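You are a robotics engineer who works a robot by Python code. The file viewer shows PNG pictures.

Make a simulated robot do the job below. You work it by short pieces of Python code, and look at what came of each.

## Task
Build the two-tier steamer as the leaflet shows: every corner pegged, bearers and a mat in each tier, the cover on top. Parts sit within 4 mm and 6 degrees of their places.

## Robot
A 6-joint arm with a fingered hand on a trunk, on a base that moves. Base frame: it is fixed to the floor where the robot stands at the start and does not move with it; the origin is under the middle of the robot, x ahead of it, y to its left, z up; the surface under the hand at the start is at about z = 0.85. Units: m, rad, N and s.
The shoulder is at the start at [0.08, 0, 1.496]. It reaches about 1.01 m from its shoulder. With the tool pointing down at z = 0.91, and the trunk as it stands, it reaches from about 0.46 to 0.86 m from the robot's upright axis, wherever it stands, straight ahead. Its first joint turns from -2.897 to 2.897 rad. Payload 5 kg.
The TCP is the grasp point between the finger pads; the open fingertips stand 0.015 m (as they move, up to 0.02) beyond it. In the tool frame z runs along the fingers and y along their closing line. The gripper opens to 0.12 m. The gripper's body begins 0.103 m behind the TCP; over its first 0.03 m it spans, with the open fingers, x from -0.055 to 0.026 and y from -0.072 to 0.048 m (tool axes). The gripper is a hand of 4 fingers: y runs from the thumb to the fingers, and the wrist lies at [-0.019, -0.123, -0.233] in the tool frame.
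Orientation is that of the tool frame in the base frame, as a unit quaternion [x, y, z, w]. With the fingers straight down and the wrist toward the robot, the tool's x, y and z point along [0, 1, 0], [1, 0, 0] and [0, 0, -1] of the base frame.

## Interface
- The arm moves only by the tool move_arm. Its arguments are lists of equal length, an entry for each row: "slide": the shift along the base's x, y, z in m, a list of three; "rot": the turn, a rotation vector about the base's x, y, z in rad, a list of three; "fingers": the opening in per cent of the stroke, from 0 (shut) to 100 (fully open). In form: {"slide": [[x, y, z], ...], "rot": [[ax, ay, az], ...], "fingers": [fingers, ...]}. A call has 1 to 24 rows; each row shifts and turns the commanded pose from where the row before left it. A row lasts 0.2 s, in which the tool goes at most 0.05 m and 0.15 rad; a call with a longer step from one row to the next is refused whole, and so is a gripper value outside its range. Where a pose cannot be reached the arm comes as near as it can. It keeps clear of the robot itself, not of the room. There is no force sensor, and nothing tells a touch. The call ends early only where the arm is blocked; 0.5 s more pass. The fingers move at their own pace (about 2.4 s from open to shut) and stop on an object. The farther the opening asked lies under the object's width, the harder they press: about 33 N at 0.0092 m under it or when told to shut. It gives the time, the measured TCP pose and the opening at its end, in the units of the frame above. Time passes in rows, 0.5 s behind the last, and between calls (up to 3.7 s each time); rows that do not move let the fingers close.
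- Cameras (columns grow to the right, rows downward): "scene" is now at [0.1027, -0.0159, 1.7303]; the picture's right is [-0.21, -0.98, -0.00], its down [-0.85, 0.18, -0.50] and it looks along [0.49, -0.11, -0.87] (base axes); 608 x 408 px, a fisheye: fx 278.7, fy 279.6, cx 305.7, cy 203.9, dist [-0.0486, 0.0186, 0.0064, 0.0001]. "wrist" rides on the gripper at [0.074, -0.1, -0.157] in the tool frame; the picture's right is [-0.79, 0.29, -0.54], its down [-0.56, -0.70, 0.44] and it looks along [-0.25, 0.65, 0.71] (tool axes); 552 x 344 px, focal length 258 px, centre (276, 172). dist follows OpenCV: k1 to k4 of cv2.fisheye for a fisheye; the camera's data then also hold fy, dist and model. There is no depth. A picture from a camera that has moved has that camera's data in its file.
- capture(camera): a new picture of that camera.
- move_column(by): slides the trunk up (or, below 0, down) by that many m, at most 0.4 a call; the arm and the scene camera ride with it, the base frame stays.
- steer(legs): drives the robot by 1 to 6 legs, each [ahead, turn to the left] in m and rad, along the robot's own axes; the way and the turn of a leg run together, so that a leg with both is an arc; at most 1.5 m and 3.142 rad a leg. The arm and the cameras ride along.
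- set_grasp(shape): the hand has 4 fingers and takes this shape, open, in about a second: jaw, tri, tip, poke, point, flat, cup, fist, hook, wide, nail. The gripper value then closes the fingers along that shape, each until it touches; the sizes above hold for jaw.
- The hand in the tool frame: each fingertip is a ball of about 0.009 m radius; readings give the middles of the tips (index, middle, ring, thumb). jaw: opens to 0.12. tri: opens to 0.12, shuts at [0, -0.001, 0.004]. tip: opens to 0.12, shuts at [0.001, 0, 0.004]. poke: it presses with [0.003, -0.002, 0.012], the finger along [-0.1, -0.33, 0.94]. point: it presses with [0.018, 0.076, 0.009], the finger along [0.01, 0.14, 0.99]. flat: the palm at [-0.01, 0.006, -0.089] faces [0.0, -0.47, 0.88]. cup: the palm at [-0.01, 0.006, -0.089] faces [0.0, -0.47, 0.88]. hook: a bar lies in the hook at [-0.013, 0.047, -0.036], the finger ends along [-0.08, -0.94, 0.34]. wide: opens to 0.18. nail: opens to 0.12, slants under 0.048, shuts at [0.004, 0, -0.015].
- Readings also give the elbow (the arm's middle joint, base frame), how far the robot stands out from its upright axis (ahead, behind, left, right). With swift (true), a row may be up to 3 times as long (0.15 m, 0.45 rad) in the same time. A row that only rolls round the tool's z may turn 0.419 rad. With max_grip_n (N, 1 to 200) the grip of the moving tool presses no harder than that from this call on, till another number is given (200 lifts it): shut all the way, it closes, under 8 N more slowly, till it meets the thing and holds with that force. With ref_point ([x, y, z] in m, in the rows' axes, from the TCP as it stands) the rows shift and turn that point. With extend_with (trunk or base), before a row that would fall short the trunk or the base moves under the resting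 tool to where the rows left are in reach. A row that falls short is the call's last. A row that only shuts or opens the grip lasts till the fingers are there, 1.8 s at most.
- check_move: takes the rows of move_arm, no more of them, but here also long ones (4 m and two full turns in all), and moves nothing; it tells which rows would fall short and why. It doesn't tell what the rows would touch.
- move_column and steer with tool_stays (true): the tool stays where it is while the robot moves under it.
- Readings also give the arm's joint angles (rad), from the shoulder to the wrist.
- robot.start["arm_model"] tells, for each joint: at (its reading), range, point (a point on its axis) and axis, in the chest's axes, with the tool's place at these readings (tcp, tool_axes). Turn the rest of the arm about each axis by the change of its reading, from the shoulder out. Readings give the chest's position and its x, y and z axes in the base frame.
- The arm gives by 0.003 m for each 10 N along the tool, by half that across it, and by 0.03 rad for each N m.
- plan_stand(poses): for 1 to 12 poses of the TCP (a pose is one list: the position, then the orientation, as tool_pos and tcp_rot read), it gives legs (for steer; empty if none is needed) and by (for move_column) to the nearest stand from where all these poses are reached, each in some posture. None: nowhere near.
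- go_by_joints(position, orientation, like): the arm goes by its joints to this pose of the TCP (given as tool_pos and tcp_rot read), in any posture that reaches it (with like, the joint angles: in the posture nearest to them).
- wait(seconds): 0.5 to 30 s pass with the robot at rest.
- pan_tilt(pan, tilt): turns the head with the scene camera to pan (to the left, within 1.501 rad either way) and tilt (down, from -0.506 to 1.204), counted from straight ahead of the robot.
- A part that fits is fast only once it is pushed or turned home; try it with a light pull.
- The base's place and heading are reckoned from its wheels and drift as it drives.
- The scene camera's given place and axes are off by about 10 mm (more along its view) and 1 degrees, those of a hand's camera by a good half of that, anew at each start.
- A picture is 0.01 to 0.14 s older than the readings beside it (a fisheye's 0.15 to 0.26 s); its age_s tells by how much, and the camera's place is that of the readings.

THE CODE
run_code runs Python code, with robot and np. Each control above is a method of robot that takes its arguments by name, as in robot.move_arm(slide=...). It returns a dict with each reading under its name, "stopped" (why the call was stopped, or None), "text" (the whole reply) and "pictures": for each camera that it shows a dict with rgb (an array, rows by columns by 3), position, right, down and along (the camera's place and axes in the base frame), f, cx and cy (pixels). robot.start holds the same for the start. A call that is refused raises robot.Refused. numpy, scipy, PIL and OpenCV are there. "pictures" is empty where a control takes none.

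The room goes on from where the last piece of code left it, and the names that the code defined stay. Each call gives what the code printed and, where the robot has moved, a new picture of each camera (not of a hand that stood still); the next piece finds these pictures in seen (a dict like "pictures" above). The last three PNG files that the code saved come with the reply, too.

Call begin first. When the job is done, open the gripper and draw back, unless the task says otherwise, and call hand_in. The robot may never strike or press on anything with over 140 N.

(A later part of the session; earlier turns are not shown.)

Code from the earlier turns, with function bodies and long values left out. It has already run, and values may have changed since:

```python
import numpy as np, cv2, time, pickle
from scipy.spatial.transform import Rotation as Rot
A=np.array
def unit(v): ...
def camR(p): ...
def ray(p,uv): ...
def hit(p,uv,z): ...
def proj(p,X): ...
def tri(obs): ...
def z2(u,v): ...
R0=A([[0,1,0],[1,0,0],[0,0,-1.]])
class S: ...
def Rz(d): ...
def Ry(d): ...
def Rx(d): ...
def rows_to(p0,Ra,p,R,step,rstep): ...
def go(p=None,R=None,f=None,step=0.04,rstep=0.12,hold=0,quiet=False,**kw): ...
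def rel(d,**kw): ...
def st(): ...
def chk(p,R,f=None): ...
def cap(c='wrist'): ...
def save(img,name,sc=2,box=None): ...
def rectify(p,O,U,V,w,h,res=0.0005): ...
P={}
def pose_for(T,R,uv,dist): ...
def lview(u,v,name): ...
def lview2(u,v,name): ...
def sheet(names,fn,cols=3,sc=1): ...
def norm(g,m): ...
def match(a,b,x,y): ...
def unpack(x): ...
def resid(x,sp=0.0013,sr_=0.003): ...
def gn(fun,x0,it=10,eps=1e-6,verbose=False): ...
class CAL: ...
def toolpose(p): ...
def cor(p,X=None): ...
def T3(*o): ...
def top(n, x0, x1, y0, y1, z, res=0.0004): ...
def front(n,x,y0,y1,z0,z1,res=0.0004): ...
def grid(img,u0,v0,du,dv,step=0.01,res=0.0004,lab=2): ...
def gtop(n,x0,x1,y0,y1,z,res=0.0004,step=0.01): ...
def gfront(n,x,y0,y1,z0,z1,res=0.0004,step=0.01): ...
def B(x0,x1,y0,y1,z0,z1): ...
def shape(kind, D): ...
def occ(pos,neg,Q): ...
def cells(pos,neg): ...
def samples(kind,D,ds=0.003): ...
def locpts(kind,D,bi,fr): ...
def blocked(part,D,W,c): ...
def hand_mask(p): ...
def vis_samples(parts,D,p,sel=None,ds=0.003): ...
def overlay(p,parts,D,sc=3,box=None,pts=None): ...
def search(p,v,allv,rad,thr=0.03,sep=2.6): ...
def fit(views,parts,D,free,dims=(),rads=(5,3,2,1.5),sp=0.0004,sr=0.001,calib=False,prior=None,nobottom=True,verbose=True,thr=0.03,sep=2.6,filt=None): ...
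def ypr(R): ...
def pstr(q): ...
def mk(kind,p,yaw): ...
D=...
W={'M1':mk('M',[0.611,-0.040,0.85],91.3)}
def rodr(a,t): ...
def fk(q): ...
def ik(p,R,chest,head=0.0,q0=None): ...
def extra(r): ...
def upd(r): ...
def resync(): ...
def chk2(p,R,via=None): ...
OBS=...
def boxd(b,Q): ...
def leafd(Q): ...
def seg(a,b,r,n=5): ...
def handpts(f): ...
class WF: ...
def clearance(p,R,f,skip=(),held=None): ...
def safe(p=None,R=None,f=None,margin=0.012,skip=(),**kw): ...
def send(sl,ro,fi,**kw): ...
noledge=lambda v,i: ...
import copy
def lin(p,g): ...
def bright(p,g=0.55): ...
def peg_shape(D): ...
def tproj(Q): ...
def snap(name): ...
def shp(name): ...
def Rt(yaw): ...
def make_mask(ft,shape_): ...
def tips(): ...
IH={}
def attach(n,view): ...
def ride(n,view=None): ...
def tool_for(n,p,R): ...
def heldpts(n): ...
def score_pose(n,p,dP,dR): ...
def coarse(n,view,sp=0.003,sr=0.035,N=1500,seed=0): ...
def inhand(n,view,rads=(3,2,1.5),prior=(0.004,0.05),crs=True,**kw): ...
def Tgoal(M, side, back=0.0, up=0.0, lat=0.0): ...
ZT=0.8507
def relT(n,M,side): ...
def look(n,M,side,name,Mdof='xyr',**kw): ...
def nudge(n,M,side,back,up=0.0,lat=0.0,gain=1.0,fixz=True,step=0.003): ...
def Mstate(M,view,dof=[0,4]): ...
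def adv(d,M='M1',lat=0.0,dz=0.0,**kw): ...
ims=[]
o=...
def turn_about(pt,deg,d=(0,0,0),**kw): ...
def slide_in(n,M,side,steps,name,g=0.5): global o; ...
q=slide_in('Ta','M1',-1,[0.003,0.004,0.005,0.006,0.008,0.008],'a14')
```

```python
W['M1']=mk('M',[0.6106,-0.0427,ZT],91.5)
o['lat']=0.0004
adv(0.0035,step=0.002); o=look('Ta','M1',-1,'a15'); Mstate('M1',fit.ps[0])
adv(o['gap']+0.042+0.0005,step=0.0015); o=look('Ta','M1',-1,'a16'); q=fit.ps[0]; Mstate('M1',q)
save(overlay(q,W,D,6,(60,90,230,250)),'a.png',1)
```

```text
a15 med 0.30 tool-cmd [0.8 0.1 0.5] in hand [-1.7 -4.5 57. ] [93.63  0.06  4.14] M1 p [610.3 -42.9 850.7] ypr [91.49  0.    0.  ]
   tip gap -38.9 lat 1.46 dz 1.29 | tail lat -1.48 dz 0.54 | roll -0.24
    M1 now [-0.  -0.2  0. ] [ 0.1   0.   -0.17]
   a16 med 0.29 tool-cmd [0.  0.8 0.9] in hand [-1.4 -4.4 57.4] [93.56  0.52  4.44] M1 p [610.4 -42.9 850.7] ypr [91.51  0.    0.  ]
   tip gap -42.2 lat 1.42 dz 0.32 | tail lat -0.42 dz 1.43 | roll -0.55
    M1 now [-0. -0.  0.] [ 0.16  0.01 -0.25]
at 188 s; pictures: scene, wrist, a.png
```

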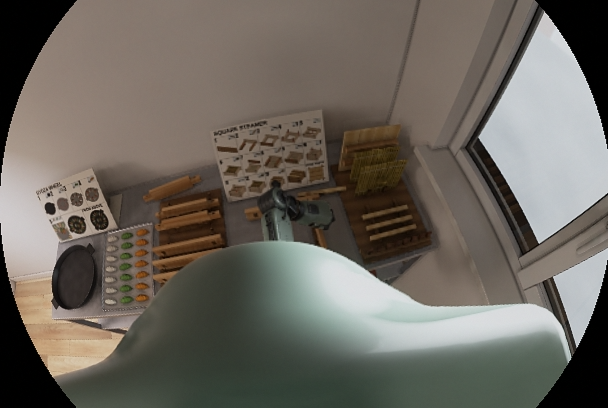

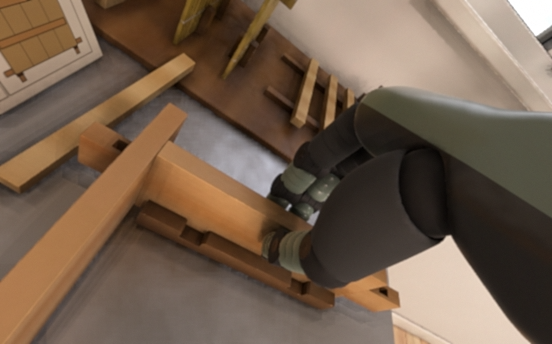

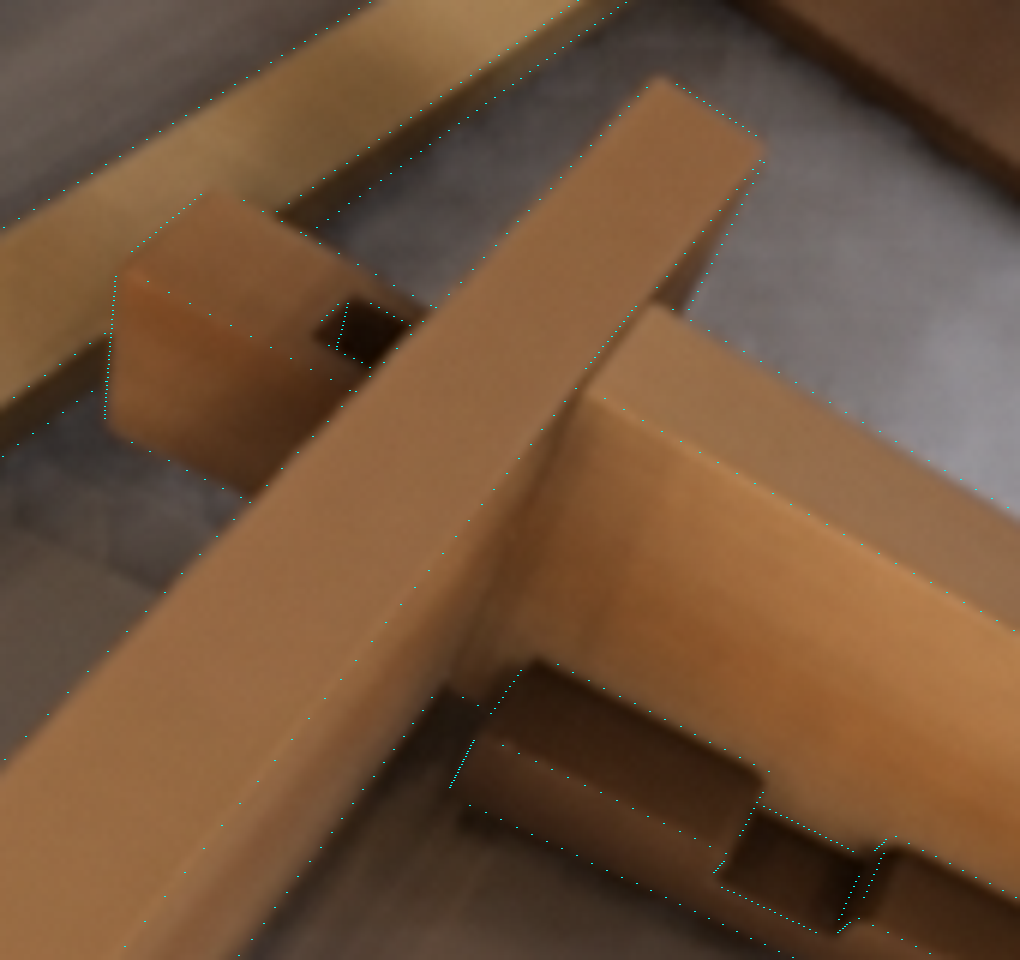

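```python
adv(0.001,step=0.001); o=look('Ta','M1',-1,'a17'); q=fit.ps[0]; Mstate('M1',q)
def release(n,f=22,shift=0.0024,dz=0.0):
    ty=S.cR[:,1].copy(); ty[2]=0; d=-unit(ty)*shift/2
    send([(d+[0,0,dz]).tolist(),d.tolist(),[0,0,0],[0,0,0]],[[0,0,0]]*4,[S.f,f,f,f]); S.held=None; IH.pop(n,None); st()
release('Ta'); snap('a18')
rel([0,0,0.05],step=0.012,hold=1); snap('a19')
OBS['TR']=B(0.36,0.65,-0.16,-0.125,0.85,0.922)
safe([0.47,-0.12,1.0],Rt(-50),hold=2); snap('a20')
safe([0.47,-0.22,1.0],Rt(0),hold=2); snap('a21')
safe([0.50,-0.20,1.0],Rt(30),hold=2); snap('a22')
W['Ta']['R']=Rz(ypr(W['Ta']['R'])[0]); W['Ta']['p'][2]=ZT
ps=fit(['a19','a20','a21','a22'],W,D,{'Ta':'xyzr','M1':'xyzr'},rads=(3,2,1.5)); relT('Ta','M1',-1); print(np.round(fit.dv[:,:3]*1e3,1))
save(np.hstack([overlay(ps[1],W,D,2,(0,0,400,344)),overlay(ps[3],W,D,2,(0,0,400,344))]),'a.png',1)
```

```text
a17 med 0.26 tool-cmd [-0.5 -0.3  0.3] in hand [-1.5 -4.5 57.4] [93.69  0.42  4.46] M1 p [610.6 -42.9 850.7] ypr [91.54  0.    0.  ]
   tip gap -42.3 lat 0.79 dz -0.04 | tail lat -1.70 dz 0.73 | roll -0.59
    M1 now [-0.4 -0.1  0. ] [ 0.38  0.01 -0.22]
t 189.4 p [ 0.5104 -0.1498  0.9069] err mm [ 0.2 -1.  -1.4] rot err deg [ 0.25 -0.18 -0.11] w 0.0231
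t 190.8 p [ 0.5103 -0.151   0.9594] err mm [ 0.1 -2.2  1.1] rot err deg [ 0.25 -0.18 -0.11] w 0.0252
t 192.7 p [ 0.4692 -0.1197  1.0017] err mm [-0.8  0.3  1.7] rot err deg [-0.19  0.05  0.13] w 0.0262
t 195.0 p [ 0.4707 -0.2202  1.0005] err mm [ 0.7 -0.2  0.5] rot err deg [ 0.08 -0.16  0.  ] w 0.0262
t 196.5 p [ 0.4995 -0.2011  1.0001] err mm [-0.5 -1.1  0.1] rot err deg [-0.16  0.1   0.1 ] w 0.0262
fit: n 2022 med|e| 0.27 px inl 0.86
   Ta p [ 509.9 -148.2  851.8] ypr [1.13 0.   0.  ] sd [0.2 0.2 0.3] [0.   0.   0.04] n 1312
   M1 p [611.2 -41.5 851.4] ypr [92.09  0.    0.  ] sd [0.3 0.3 0.3] [0.   0.   0.07] n 710
   tip gap -41.9 lat -0.22 dz 0.43 | tail lat 4.43 dz 0.43 | roll 0.00
[[ 0.3  0.5 -0.3]
 [ 0.3  0.5  0. ]
 [-0.1 -0.5  0.2]
 [-0.5 -0.5  0.1]]
at 197 s; pictures: scene, wrist, a.png
```

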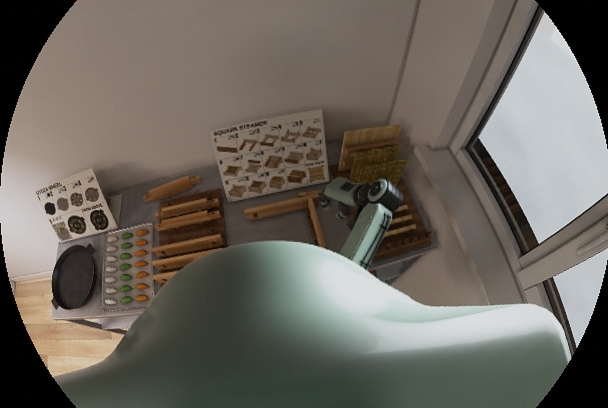

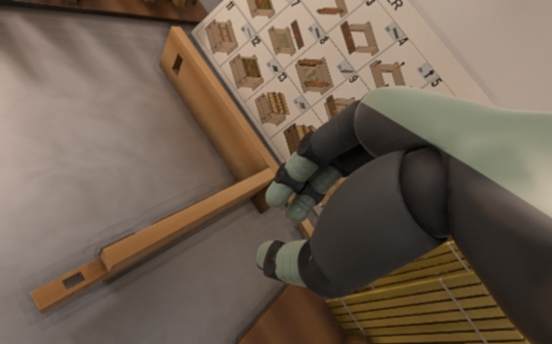

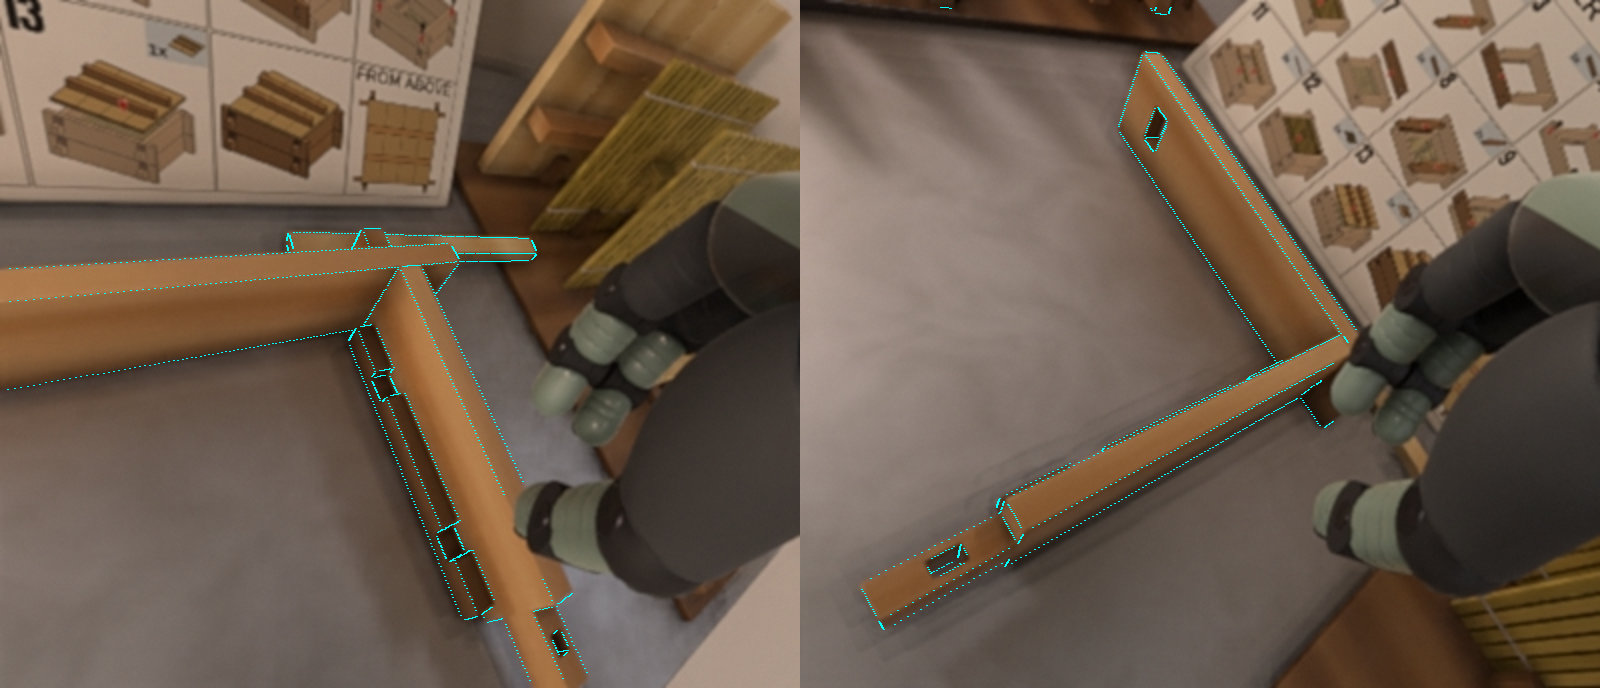

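```python
W2=copy.deepcopy(W); D2=dict(D)
ps=fit(['a19','a20','a21','a22'],W2,D2,{'Ta':'all','M1':'all'},rads=(3,2,1.5))
W2=copy.deepcopy(W); D2=dict(D)
ps=fit(['a19','a20','a21','a22'],W2,D2,{'Ta':'xyzr','M1':'xyzr'},rads=(3,2,1.5),dims=['bev','Tt','Mt','Lz1','Ld','nz','LL','tw','H'],nobottom=False)
def edge_report():
    i0=0
    for i,n,bi,fr,nn,tg,w in fit.ob:
        e=fit.e[i0:i0+len(bi)]; i0+=len(bi)
        ax=np.argmax((fr[:,:3]>0)&(fr[:,:3]<1),1); key=[(int(b),int(a),tuple(np.delete(f[:3],a).astype(int))) for b,a,f in zip(bi,ax,fr)]
        out=[]
        for k in sorted(set(key)):
            m=A([kk==k for kk in key])
            if m.sum()>=12: out.append('%d/%d/%d%d:%.2f'%(k[0],k[1],*k[2],np.median(e[m])))
        print(i,n,' '.join(out))
edge_report()
```

```text
fit: n 2046 med|e| 0.24 px inl 0.86
   Ta p [ 509.7 -148.4  852.2] ypr [ 1.07  0.25 -0.25] sd [0.3 0.3 0.3] [0.12 0.09 0.05] n 1336
   M1 p [611.5 -41.5 851.6] ypr [92.01  0.22 -0.43] sd [0.4 0.3 0.3] [0.14 0.28 0.08] n 710
fit: n 2380 med|e| 0.25 px inl 0.83
   Ta p [ 509.9 -148.1  852.4] ypr [1.13 0.   0.  ] sd [0.2 0.2 0.3] [0.   0.   0.04] n 1455
   M1 p [611.2 -41.7 851.5] ypr [92.12  0.    0.  ] sd [0.3 0.3 0.3] [0.   0.   0.07] n 925
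   bev=0.2(0.0) Tt=13.9(0.2) Mt=13.9(0.2) Lz1=17.6(0.3) Ld=11.3(0.1) nz=9.1(0.3) LL=180.5(0.3) tw=13.9(0.2) H=69.9(0.2)
0 M1 0/0/01:0.16 0/0/10:-0.23 0/0/11:0.31
0 Ta 0/0/01:0.11 0/0/11:-0.45 1/0/10:0.17 1/2/01:0.26 2/2/11:-0.25 3/0/01:-0.16 3/0/10:-0.05 3/0/11:-0.18
1 M1 0/0/01:-0.10 0/0/10:-0.63 0/0/11:0.23
1 Ta 0/0/01:0.17 0/0/11:-0.37 0/2/01:0.14 1/0/01:0.17 2/2/11:-0.29 3/0/01:-0.14 3/0/10:-0.22 3/0/11:-0.41
2 M1 0/0/01:-0.49 0/0/10:0.96 0/0/11:0.19 0/2/01:0.19 0/2/11:-0.12
2 Ta 0/0/01:-0.22 0/0/11:0.16 1/0/11:0.07 3/0/11:0.40
3 M1 0/0/01:-0.14 0/0/10:0.78 0/0/11:0.45 0/2/11:0.07
3 Ta 0/0/00:-0.19 0/0/01:0.03 0/0/11:0.04 0/2/00:-0.02 1/0/01:-0.17 1/0/11:0.07 1/2/00:0.03 3/0/11:-0.74 4/2/11:-0.21
at 197 s; pictures: none, as the robot has not moved
```

```python
for n in ['M1','Ta']: W[n]['p'][2]=ZT
print('table back edge',hit(cor('t2'),(5,(580-516)/1.5),0.851),hit(cor('t2'),(420/1.5,(733-516)/1.5),0.851),hit(cor('r2'),(560/2,318/2),0.851))
print('table front edge',hit(cor('a6'),(348,305),0.851),hit(cor('a6'),(346,342),0.851),hit(cor('u3'),(2,(775-516)/1.5),0.851))
safe([0.55,0.0,1.04],Rt(5),quiet=True)
safe([0.68,0.36,1.03],Rt(9.7),f=22,quiet=True)
r=upd(robot.move_column(by=-0.22,tool_stays=True)); print(r['chest position'],r['elbow'],r['stands out']); st(); resync()
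t=W['Td']; Rg=Rt(ypr(t['R'])[0]+90); pg=t['p']+[0,0,0.07-0.015+0.004]+Rz(9.7)@A([0.001,0,0])
print(clearance(pg,Rg,22,skip=('looseT',)))
```

```text
table back edge [0.9012 0.6209 0.851 ] [0.9124 0.2612 0.851 ] [0.9066 0.1732 0.851 ]
table front edge [ 0.3125 -0.1582  0.851 ] [ 0.3126 -0.1233  0.851 ] [ 0.3143 -0.26    0.851 ]
[-0.001, 0.0008, 1.3311] [0.3273, 0.1659, 1.0499] [0.751, 0.296, 0.429, 0.338]
t 205.2 p [0.6811 0.3584 1.0323] err mm [ 1.1 -1.6  2.3] rot err deg [-0.01  0.15 -0.37] w 0.0262
(np.float64(-0.008474433091393665), 'lrack', np.float64(0.5789099563249929))
at 205 s; pictures: scene, wrist
```

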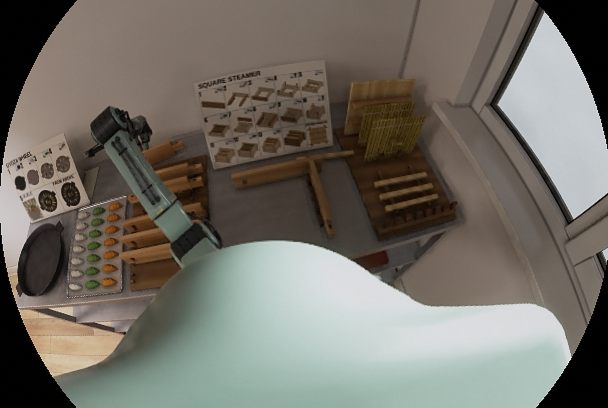

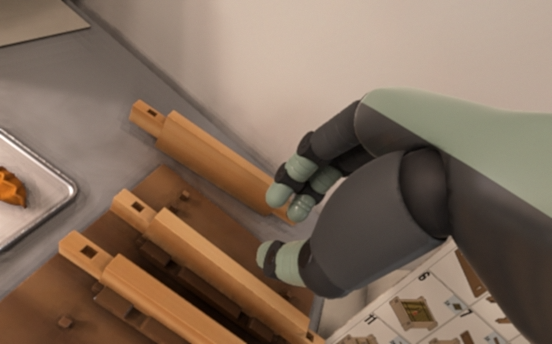

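```python
OBS['lrack']=B(0.395,0.695,0.19,0.485,0.85,0.932); OBS['lplate']=B(0.35,0.78,0.195,0.485,0.85,0.876); OBS['wall']=B(0.90,1.5,-2,2,0,3)
print(clearance(pg,Rg,22,skip=('looseT',)), ik(pg,Rg,S.r['chest position'])[2][2])
safe(pg+[0,0,0.05],Rg,hold=2); snap('d0')
ps=fit(['d0'],W,D,{'Td':'xyr'},rads=(3,2,1.5),sp=0.0001)
save(overlay(ps[0],W,D,2.5),'a.png',1)
print(tips()[[0,1,3]],S.r['elbow'])
```

```text
(np.float64(0.019134939964252203), 'lplate', np.float64(0.5789099563249929)) [0.3898 0.1971 1.152 ]
t 207.3 p [0.8098 0.4216 0.9599] err mm [1.2 0.5 0.7] rot err deg [-0.25 -0.11  0.04] w 0.0262
fit: n 213 med|e| 0.30 px inl 0.83
   Td p [808.  420.6 850.2] ypr [-80.44   0.     0.  ] sd [0.3 0.3 0. ] [0.   0.   0.08] n 213
[[0.83   0.4366 0.9571]
 [0.8336 0.4142 0.9556]
 [0.7862 0.4177 0.9547]] [0.3928, 0.1976, 1.1545]
at 207 s; pictures: scene, wrist, a.png
```

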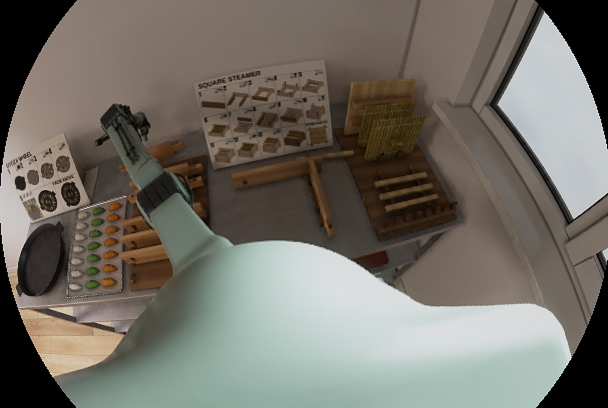

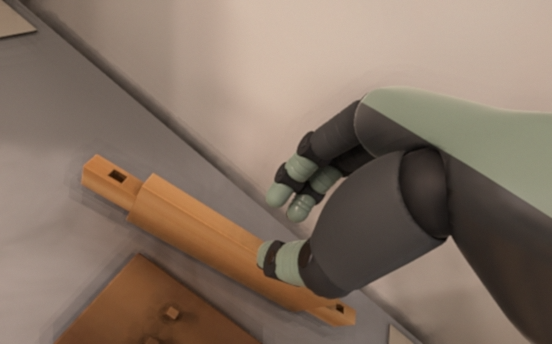

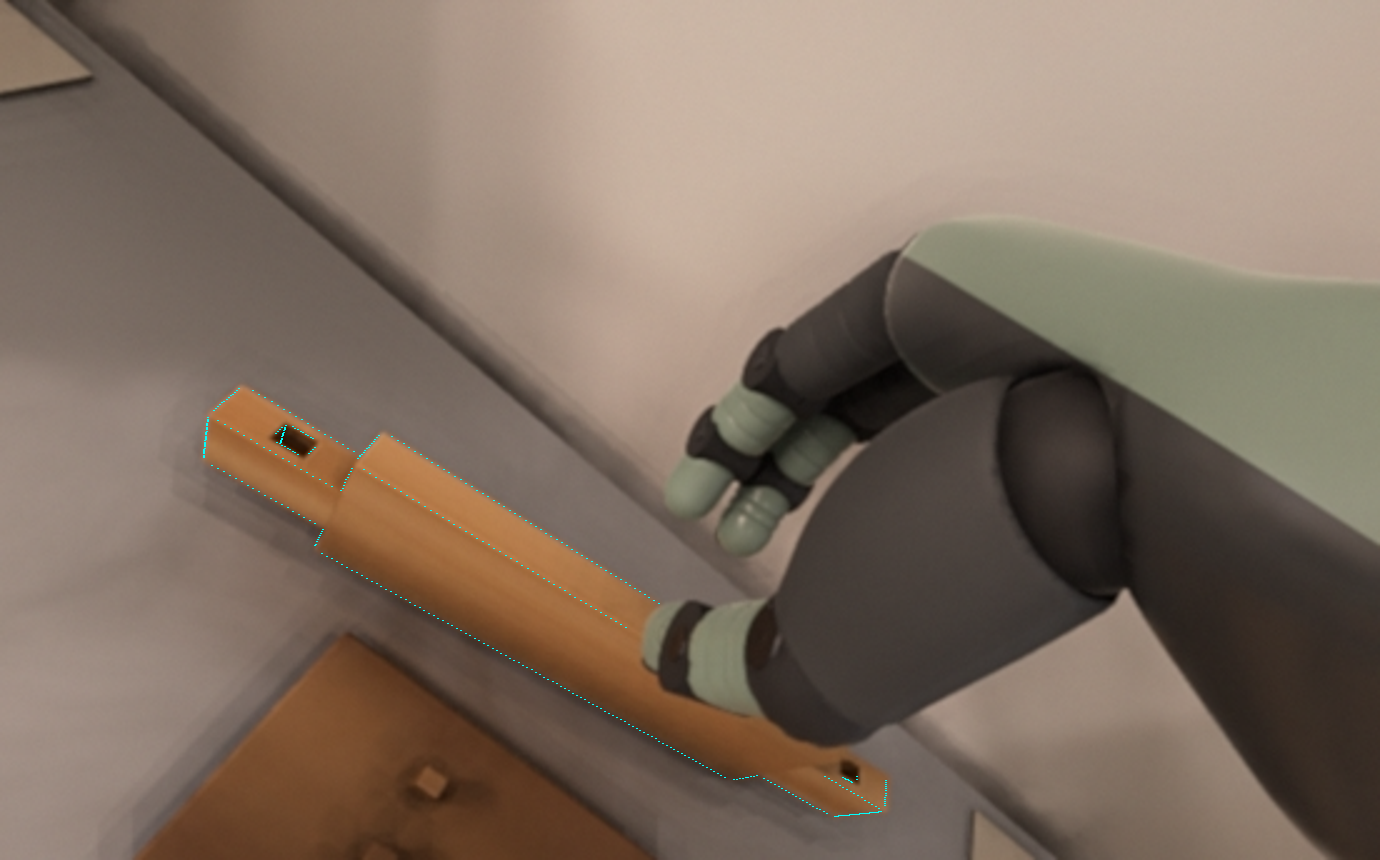

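```python
go(pg,step=0.012,hold=1)
go(f=0,max_grip_n=12,hold=2); print(S.ft[[0,1,3]]); snap('d2'); attach('Td','d2'); inhand('Td','d2')
rel([0,0,0.02],step=0.006,quiet=True)
rel([-0.02,0,0.10],step=0.02,hold=1); snap('d3'); q=inhand('Td','d3'); S.held=heldpts('Td'); del OBS['looseT']
safe([0.66,0.35,1.04],step=0.025)
r=upd(robot.move_column(by=0.22,tool_stays=True)); print(r['chest position']); st(); resync()
snap('d4'); q=inhand('Td','d4')
save(overlay(q,W,D,2.5,(0,60,460,344)),'a.png',1)
```

```text
t 208.8 p [0.8087 0.4209 0.9088] err mm [ 0.1 -0.2 -0.4] rot err deg [-0.17 -0.03  0.04] w 0.0262
t 210.5 p [0.8075 0.4215 0.9083] err mm [-1.1  0.4 -0.9] rot err deg [-0.26  0.05  0.11] w 0.0088
[[ 0.0113  0.011   0.0051]
 [-0.011   0.0109  0.0055]
 [-0.0008 -0.0171  0.0034]]
fit: n 284 med|e| 0.14 px inl 0.92
   Td p [807.2 419.9 851.5] ypr [-80.18   0.06   0.57] sd [0.2 0.1 0.2] [0.12 0.22 0.07] n 284
   in hand [-1.  -3.6 56. ] [-90.04   0.3   -2.38]
t 213.6 p [0.7882 0.4234 1.0303] err mm [-0.4  2.3  1.1] rot err deg [-0.26  0.05  0.11] w 0.008
fit: n 278 med|e| 0.14 px inl 0.87
   Td p [788.7 423.5 973.5] ypr [-79.9    0.96   1.25] sd [0.2 0.1 0.2] [0.11 0.21 0.06] n 278
   in hand [ 0.3 -3.4 56.4] [-89.79   1.2   -1.71]
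t 215.3 p [0.6597 0.3513 1.0399] err mm [-0.3  1.3 -0.1] rot err deg [-0.31 -0.36  0.11] w 0.008
[0.0004, 0.0004, 1.5504]
t 219.1 p [0.6587 0.351  1.0396] err mm [-1.3  1.  -0.4] rot err deg [-0.17 -0.02  0.11] w 0.008
fit: n 265 med|e| 0.24 px inl 0.79
   Td p [658.7 351.6 982.7] ypr [-79.96   0.99   1.77] sd [0.2 0.1 0.2] [0.12 0.24 0.07] n 265
   in hand [ 0.2 -3.1 56.2] [-89.79   1.13  -1.25]
at 219 s; pictures: scene, wrist, a.png
```

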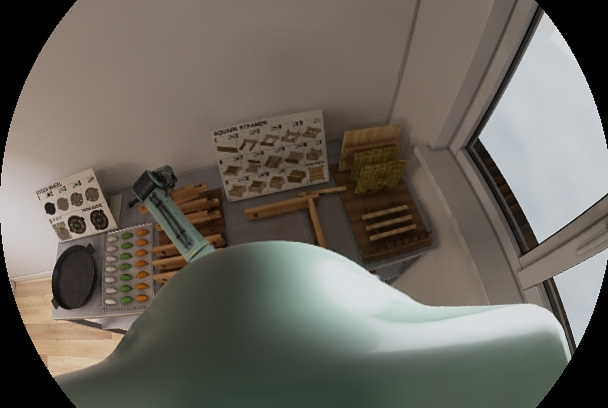

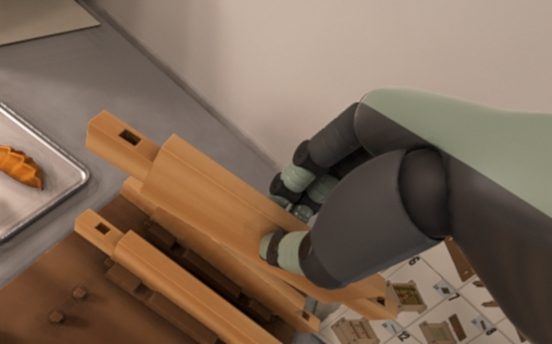

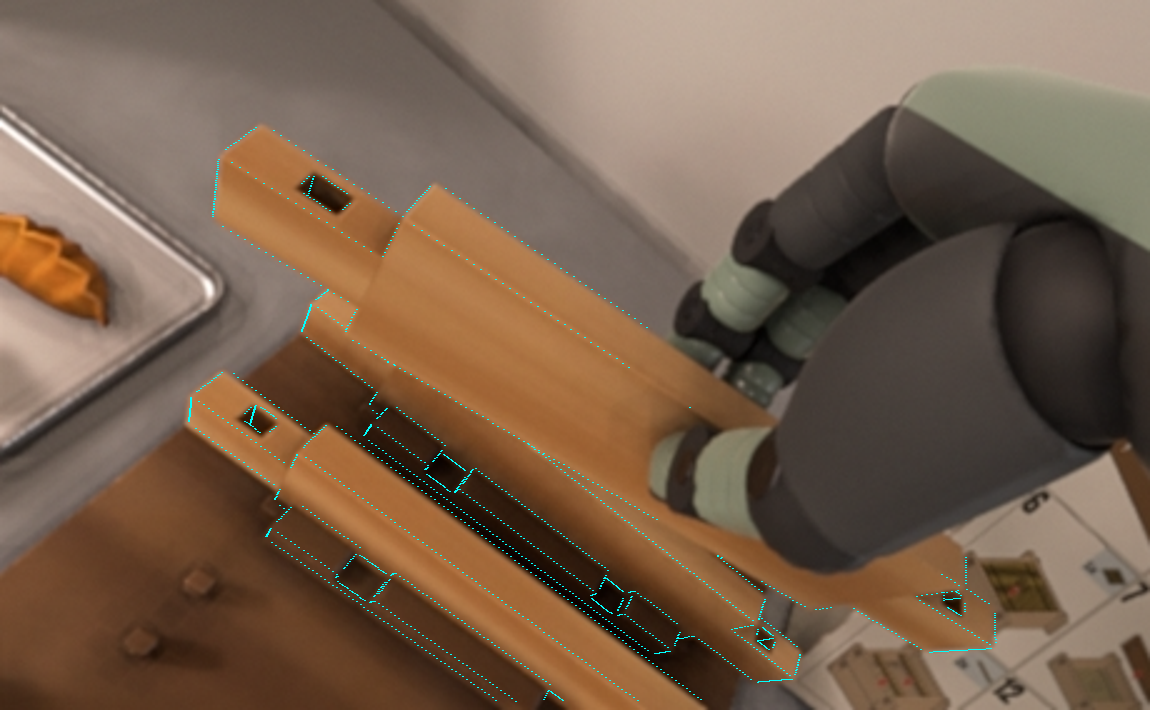

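```python
gp,gR=Tgoal('M1',1,0.042+0.015,0.010)
tp,tR=tool_for('Td',gp,gR); print(tp,ypr(tR@R0.T))
safe([0.50,0.15,1.02],Rt(-10),step=0.03,rstep=0.08,quiet=True)
safe([0.455,0.035,1.0],Rt(-45),step=0.025,rstep=0.07,quiet=True)
safe([0.455,0.035,0.93],Rt(-50),step=0.02,quiet=True)
safe(tp+[0,0,0.005],tR,step=0.015,rstep=0.06,hold=2,margin=0.005); snap('d5'); inhand('Td','d5')
M1fix=copy.deepcopy(W['M1'])
o=look('Td','M1',1,'d6')
nudge('Td','M1',1,0.042+0.010,0.003,step=0.004); o=look('Td','M1',1,'d7')
save(overlay(fit.ps[0],W,D,3,(0,0,460,344)),'a.png',1); print(S.r['joint angles'])
```

```text
[0.4465 0.0557 0.917 ] [-88.1221  -1.2574  -1.1262]
t 227.8 p [0.4485 0.0553 0.9223] err mm [ 2.  -0.4  0.3] rot err deg [-0.1  -0.19 -0.03] w 0.0091
fit: n 301 med|e| 0.12 px inl 0.96
   Td p [445.9  57.8 865.7] ypr [179.81  -1.24  -1.44] sd [0.1 0.1 0.2] [0.19 0.12 0.08] n 301
   in hand [-1.6 -4.1 56.4] [-92.03  -0.24  -2.84]
   d6 med 0.17 tool-cmd [ 1.8 -0.3  0.2] in hand [-1.6 -4.1 56.4] [-92.02  -0.24  -2.85] M1 p [611.3 -41.6 850.7] ypr [92.07  0.    0.  ]
   tip gap 14.4 lat -5.81 dz 11.91 | tail lat 5.18 dz 18.11 | roll -1.49
   d7 med 0.16 tool-cmd [0.2 0.4 0.7] in hand [-1.6 -4.1 56.5] [-91.98  -0.24  -2.85] M1 p [611.3 -41.7 850.7] ypr [92.1  0.   0. ]
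   tip gap 11.7 lat 0.99 dz 2.96 | tail lat 0.89 dz 3.85 | roll 0.02
[-0.506, 0.024, 0.0, 1.642, -0.665, -1.92, 1.854]
at 230 s; pictures: scene, wrist, a.png
```

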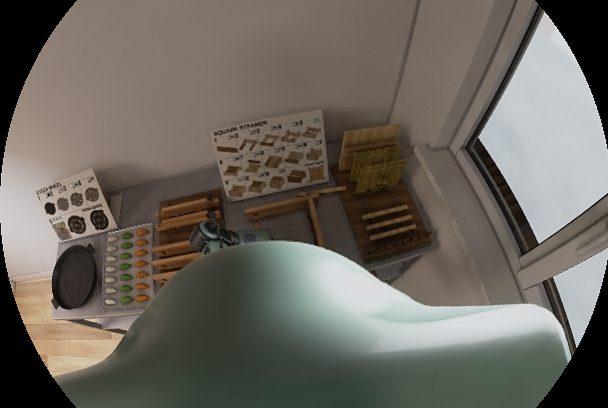

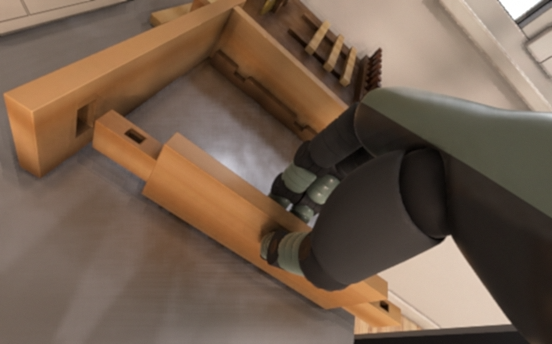

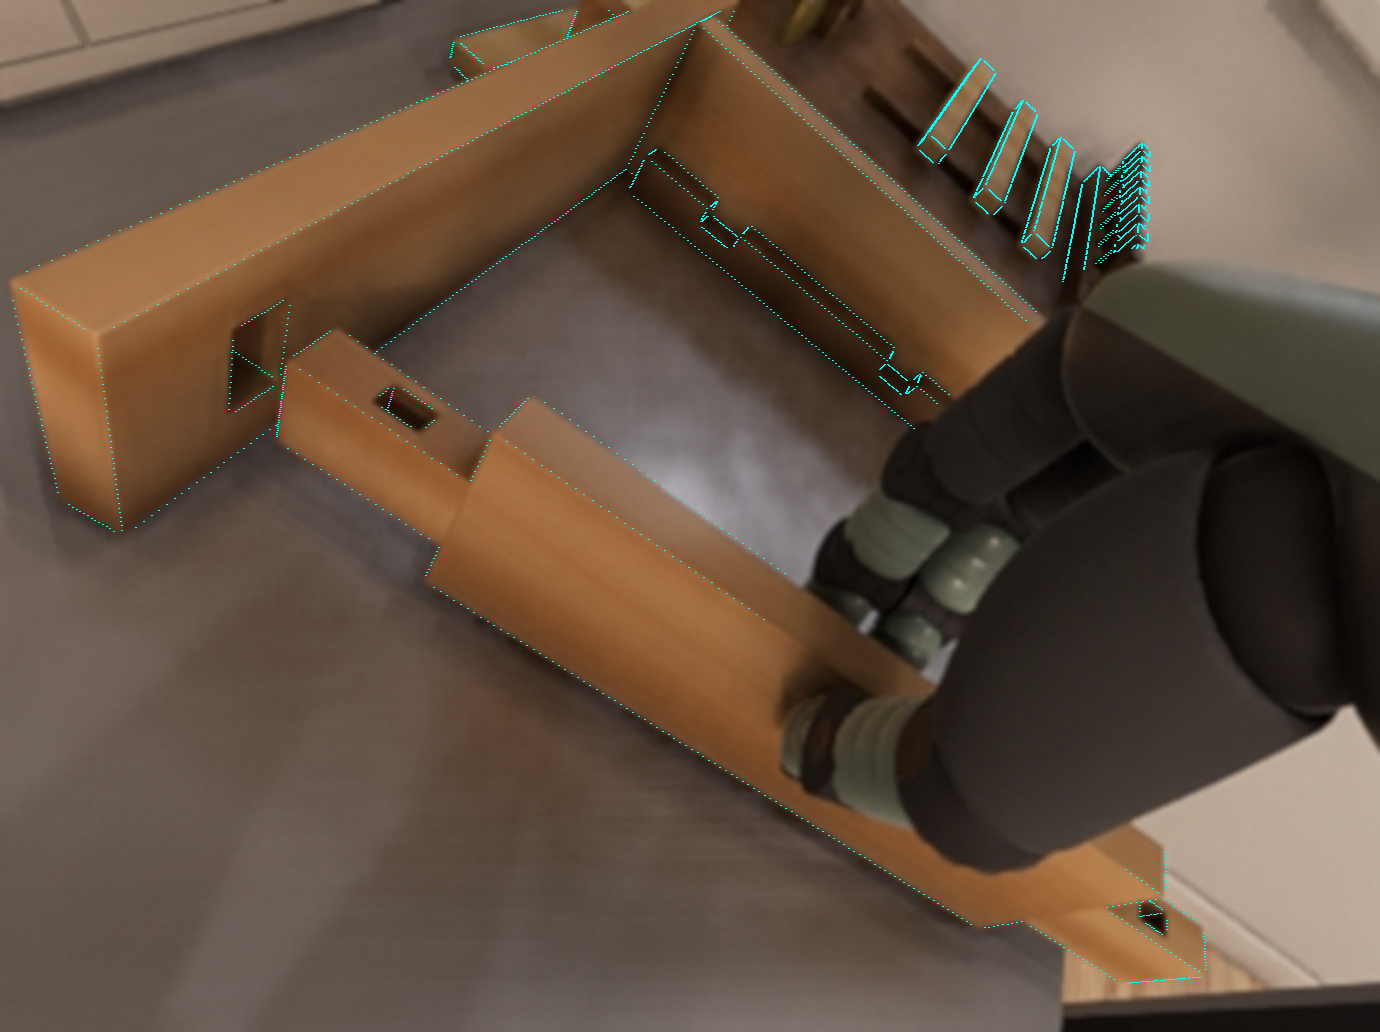

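```python
def relook(free,name,prior,sp=0.001,sr=0.0012,rads=(3,2,1.5),held=None,new=True,**kw):
    if new: snap(name)
    if held: ride(held,name)
    kw.setdefault('nobottom',True)
    ps=fit([name],W,D,free,rads=rads,sp=sp,sr=sr,prior=prior,verbose=False,**kw)
    q=ps[0]; Rc=camR(q); Rc0=Rc@Rot.from_rotvec(CAL.X[3:]).as_matrix().T; tR=Rc0@CAL.MR.T; tp=q['position']-Rc0@CAL.X[:3]-tR@CAL.MP
    S.tp,S.tR=tp,tR; q['tp'],q['tR']=tp,tR
    if held: IH[held]=(tR.T@(W[held]['p']-tp),tR.T@W[held]['R'])
    print('  ',name,'med %.2f'%np.median(abs(fit.e)),'dcam',np.round(fit.dv[0,:3]*1e3,1),'tool-cmd',np.round((tp-S.cp)*1e3,1),*(['in hand',np.round(IH[held][0]*1000,1),np.round(ypr(R0@IH[held][1]),2)] if held else []))
    return q
def look(n,M,side,name,refs=(),**kw):
    relook({n:'all',M:'',**{r:'' for r in refs}},name,{n:(0.003,0.03)},held=n,nobottom=False,**kw); return relT(n,M,side)
W['M1']=copy.deepcopy(M1fix)
nudge('Td','M1',1,0.042+0.007,-0.0002,step=0.002); o=look('Td','M1',1,'d8')
nudge('Td','M1',1,0.042+0.004,-0.0002,gain=0.7,step=0.002); o=look('Td','M1',1,'d9')
adv(o['gap']-0.0025,lat=-0.7*o['lat']); o=look('Td','M1',1,'d10')
save(overlay(fit.ps[0],W,D,8,(30,70,200,220)),'a.png',0.75)
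```

```text
d8 med 0.19 dcam [ 0.9 -0.9 -0.2] tool-cmd [-0.1 -1.5  1.3] in hand [-1.9 -4.4 56.3] [-90.89   0.07  -3.09]
   tip gap 7.8 lat 0.97 dz 0.92 | tail lat -4.41 dz 0.46 | roll -0.28
   d9 med 0.17 dcam [-0.  -0.5 -0. ] tool-cmd [-1.4 -1.   2. ] in hand [-2.4 -4.2 56.1] [-90.31  -0.36  -2.99]
   tip gap 6.5 lat 2.59 dz 1.09 | tail lat -2.94 dz 0.63 | roll 0.06
   d10 med 0.15 dcam [ 0.6 -0.9  0.4] tool-cmd [ 0.3 -0.8  2.2] in hand [-2.5 -4.4 56.2] [-90.24  -0.41  -3.32]
   tip gap 1.0 lat 1.17 dz 0.95 | tail lat -4.74 dz 0.91 | roll -0.39
at 232 s; pictures: scene, wrist, a.png
```

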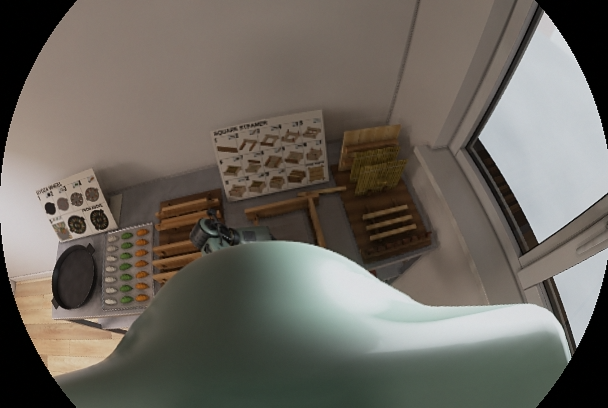

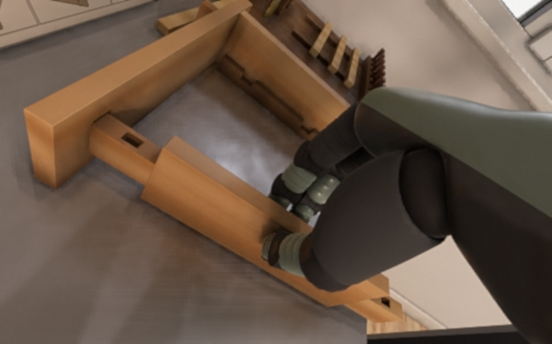

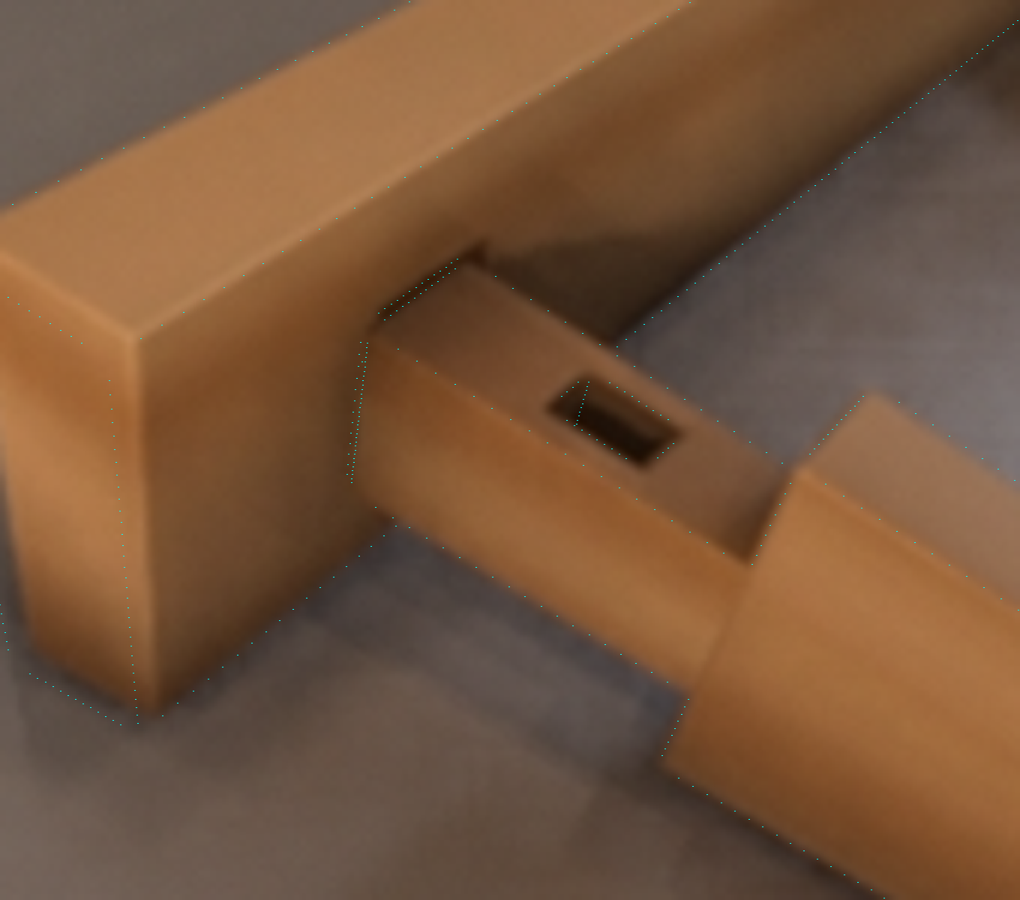

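```python
W3={k:v for k,v in W.items() if k!='Td'}
save(np.vstack([overlay(P[n],W3,D,3.5,(0,0,400,200)) for n in ['d7','d10']]),'a.png',1)
for n in ['d6','d7','d8','d9','d10']:
    W2=copy.deepcopy(W); q=cor(n); W2['Td']['p']=q['tp']+q['tR']@IH['Td'][0]; W2['Td']['R']=q['tR']@IH['Td'][1]
    print(n,q['tp'],P[n]['chest']); fit([n],W2,D,{'M1':'xyr','Ta':'xyr','B1':'xyr'},rads=(7,5,3,2,1.5),sp=1e-6,sr=1e-6)
print(S.r['text'])
```

```text
d6 [0.4486 0.0551 0.9221] [-0.001, -0.0003, 1.5505]
fit: n 634 med|e| 0.16 px inl 0.91
   M1 p [611.5 -42.  850.7] ypr [91.99  0.    0.  ] sd [0.1 0.1 0. ] [0.   0.   0.08] n 208
   Ta p [ 510.4 -149.1  850.7] ypr [1.19 0.   0.  ] sd [0.2 0.2 0. ] [0.   0.   0.23] n 292
   B1 p [ 511.7 -420.   873.1] ypr [91.37  0.    0.  ] sd [0.3 1.  0. ] [0.   0.   0.25] n 134
d7 [0.4504 0.0566 0.9103] [-0.001, -0.0003, 1.5505]
fit: n 618 med|e| 0.18 px inl 0.90
   M1 p [611.1 -42.  850.7] ypr [92.18  0.    0.  ] sd [0.1 0.1 0. ] [0.   0.   0.07] n 243
   Ta p [ 510.1 -149.3  850.7] ypr [1.34 0.   0.  ] sd [0.2 0.3 0. ] [0.   0.   0.24] n 269
   B1 p [ 511.6 -419.6  873.1] ypr [91.15  0.    0.  ] sd [0.4 1.2 0. ] [0.   0.   0.26] n 106
d8 [0.4539 0.0557 0.9079] [-0.0012, -0.0004, 1.5505]
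fit: n 598 med|e| 0.17 px inl 0.88
   M1 p [610.5 -42.7 850.7] ypr [92.1  0.   0. ] sd [0.1 0.1 0. ] [0.   0.   0.06] n 224
   Ta p [ 509.3 -150.8  850.7] ypr [1.39 0.   0.  ] sd [0.2 0.3 0. ] [0.   0.   0.25] n 268
   B1 p [ 510.  -420.3  873.1] ypr [90.86  0.    0.  ] sd [0.4 1.2 0. ] [0.   0.   0.34] n 106
d9 [0.4562 0.057  0.9078] [-0.0018, -0.0005, 1.5505]
fit: n 595 med|e| 0.18 px inl 0.88
   M1 p [611.4 -43.2 850.7] ypr [92.15  0.    0.  ] sd [0.1 0.1 0. ] [0.   0.   0.08] n 220
   Ta p [ 510.2 -151.8  850.7] ypr [1.42 0.   0.  ] sd [0.2 0.3 0. ] [0.   0.   0.22] n 274
   B1 p [ 510.6 -422.4  873.1] ypr [90.77  0.    0.  ] sd [0.4 1.2 0. ] [0.   0.   0.28] n 101
d10 [0.4613 0.0559 0.9076] [-0.0015, -0.0004, 1.5505]
fit: n 558 med|e| 0.15 px inl 0.92
   M1 p [610.5 -42.7 850.7] ypr [92.17  0.    0.  ] sd [0.1 0.2 0. ] [0.   0.   0.08] n 207
   Ta p [ 509.5 -151.   850.7] ypr [1.42 0.   0.  ] sd [0.2 0.3 0. ] [0.  0.  0.2] n 277
   B1 p [ 511.2 -421.3  873.1] ypr [91.71  0.    0.  ] sd [0.4 1.2 0. ] [0.   0.   0.33] n 74
clock: 232.2
tool_pos: [0.4616, 0.0557, 0.9078]
tcp_rot: [0.999, 0.031, 0.005, 0.025]
grip_width: 0.0091
shape: tri
fingertips: [[0.0108, 0.0111, 0.0044], [-0.0114, 0.0107, 0.0038], [-0.0327, -0.0052, -0.0761], [-0.0017, -0.0165, 0.0027]]
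joint angles: [-0.492, 0.049, 0.0, 1.6, -0.667, -1.899, 1.864]
elbow: [0.1325, 0.0273, 1.1492]
joints allow a turn about the tool's z of: [0.175, -3.665]
trunk travel left (down, up): [-0.83, 0.01]
robot x, y, heading: [-0.0005, -0.0014, 0.003]
stands out: [0.543, 0.296, 0.338, 0.338]
chest position: [-0.0015, -0.0004, 1.5505]
chest axes: [[1.0, 0.0001, 0.0002], [-0.0001, 1.0, 0.0], [-0.0002, 0.0, 1.0]]
head pan, tilt: [-0.213, 1.047]
at 232 s; pictures: a.png
```

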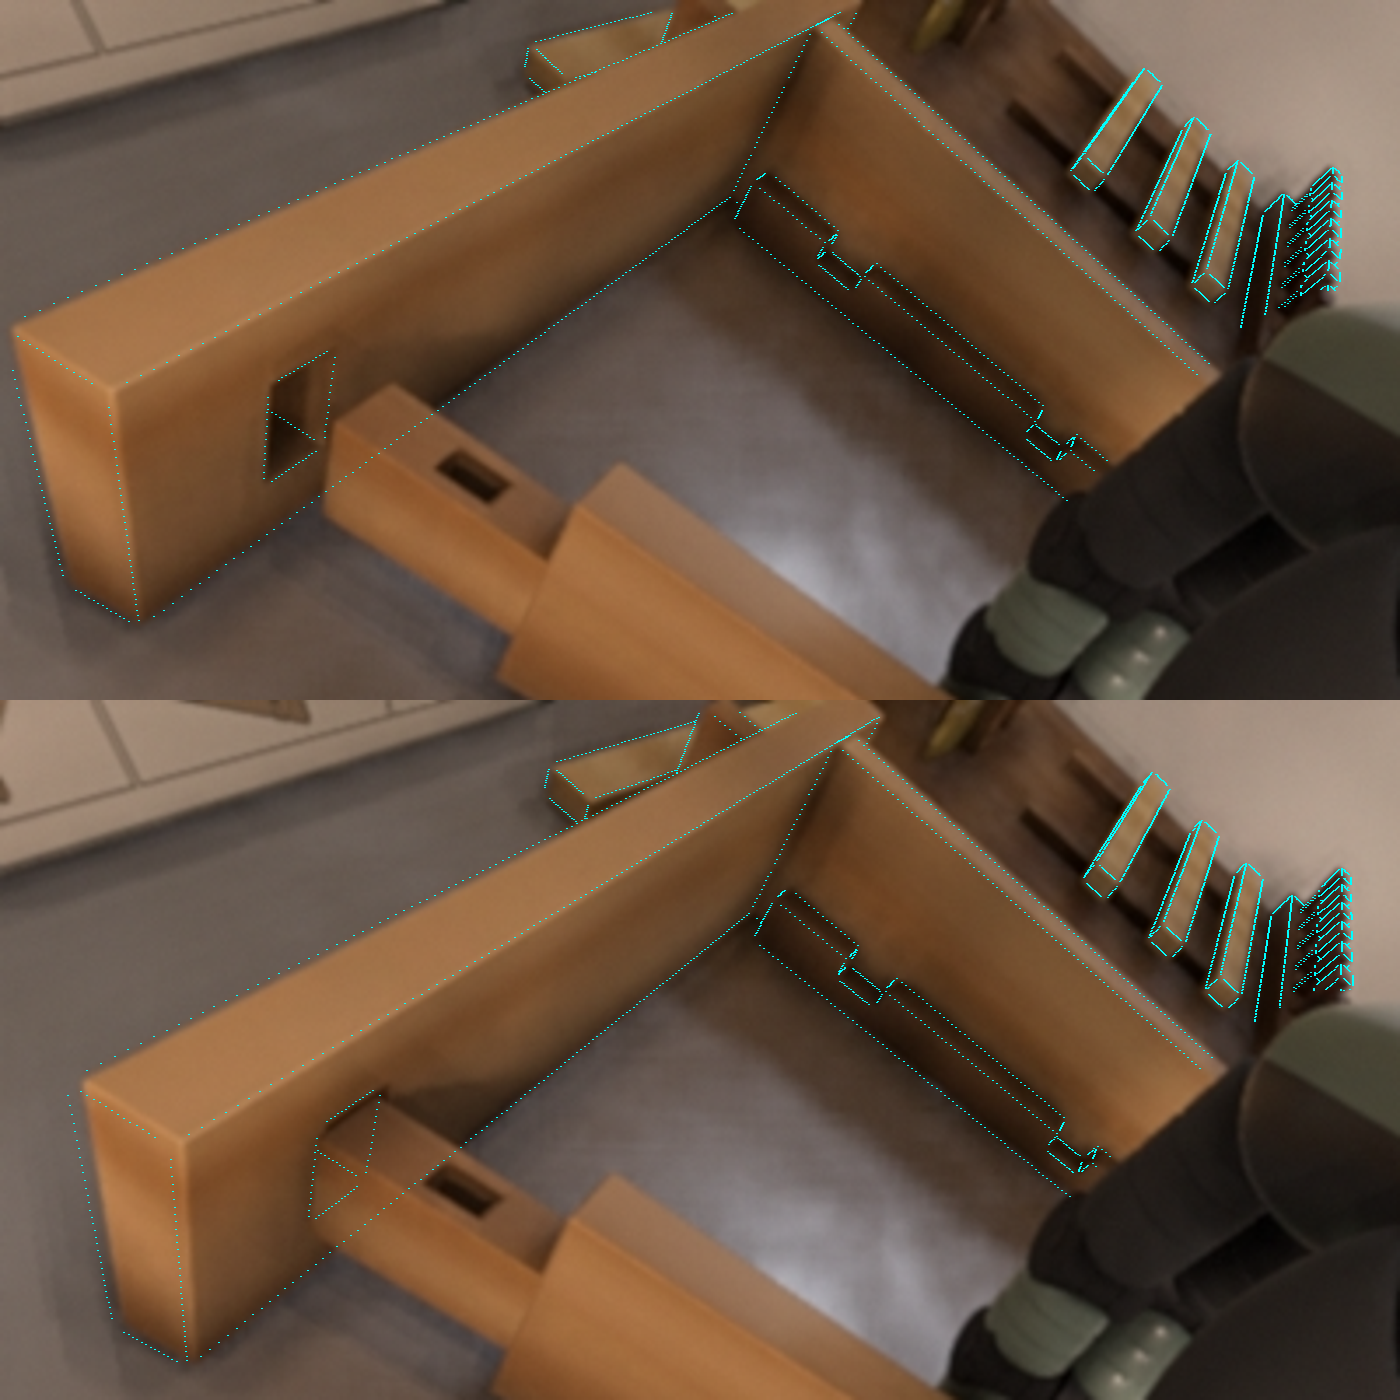

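```python
for i in range(2):
    o=look('Td','M1',1,'d10',refs=('Ta',),rads=(7,5,3,2,1.5),new=False)
save(overlay(fit.ps[0],W,D,8,(20,70,200,220)),'a.png',0.75)
for v in ['d7','d8','d9']:
    keep=copy.deepcopy(IH['Td']); o=look('Td','M1',1,v,refs=('Ta',),rads=(9,7,5,3,2,1.5),new=False); IH['Td']=keep
o=look('Td','M1',1,'d10',refs=('Ta',),rads=(7,5,3,2,1.5),new=False)
```

```text
d10 med 0.16 dcam [ 1.   1.  -0.4] tool-cmd [0.7 1.2 1.3] in hand [-2.5 -4.5 56.2] [-90.22  -0.39  -3.3 ]
   tip gap 0.5 lat 3.17 dz 0.16 | tail lat -2.67 dz -0.05 | roll -0.43
   d10 med 0.16 dcam [ 1.   1.  -0.4] tool-cmd [0.7 1.2 1.3] in hand [-2.5 -4.5 56.2] [-90.22  -0.39  -3.3 ]
   tip gap 0.5 lat 3.18 dz 0.17 | tail lat -2.67 dz -0.05 | roll -0.43
   d7 med 0.20 dcam [0.1 0.7 0.3] tool-cmd [-11.1   1.6   4.7] in hand [-1.6 -4.1 56.5] [-91.97  -0.24  -2.85]
   tip gap 11.6 lat 0.98 dz 2.84 | tail lat 0.99 dz 3.63 | roll -0.03
   d8 med 0.21 dcam [ 0.9  0.9 -0.3] tool-cmd [-6.8  0.8  1.7] in hand [-1.9 -4.4 56.2] [-90.88   0.07  -3.09]
   tip gap 7.7 lat 2.89 dz 0.69 | tail lat -2.39 dz 0.12 | roll -0.34
   d9 med 0.19 dcam [ 0.2  1.3 -0.6] tool-cmd [-5.2  2.6  1.3] in hand [-2.4 -4.2 56.1] [-90.31  -0.36  -2.98]
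   tip gap 6.1 lat 4.55 dz 0.42 | tail lat -0.93 dz -0.11 | roll -0.01
   d10 med 0.16 dcam [ 1.   1.  -0.4] tool-cmd [0.7 1.2 1.3] in hand [-2.5 -4.5 56.2] [-90.22  -0.39  -3.3 ]
   tip gap 0.5 lat 3.18 dz 0.17 | tail lat -2.67 dz -0.05 | roll -0.43
at 232 s; pictures: a.png
```

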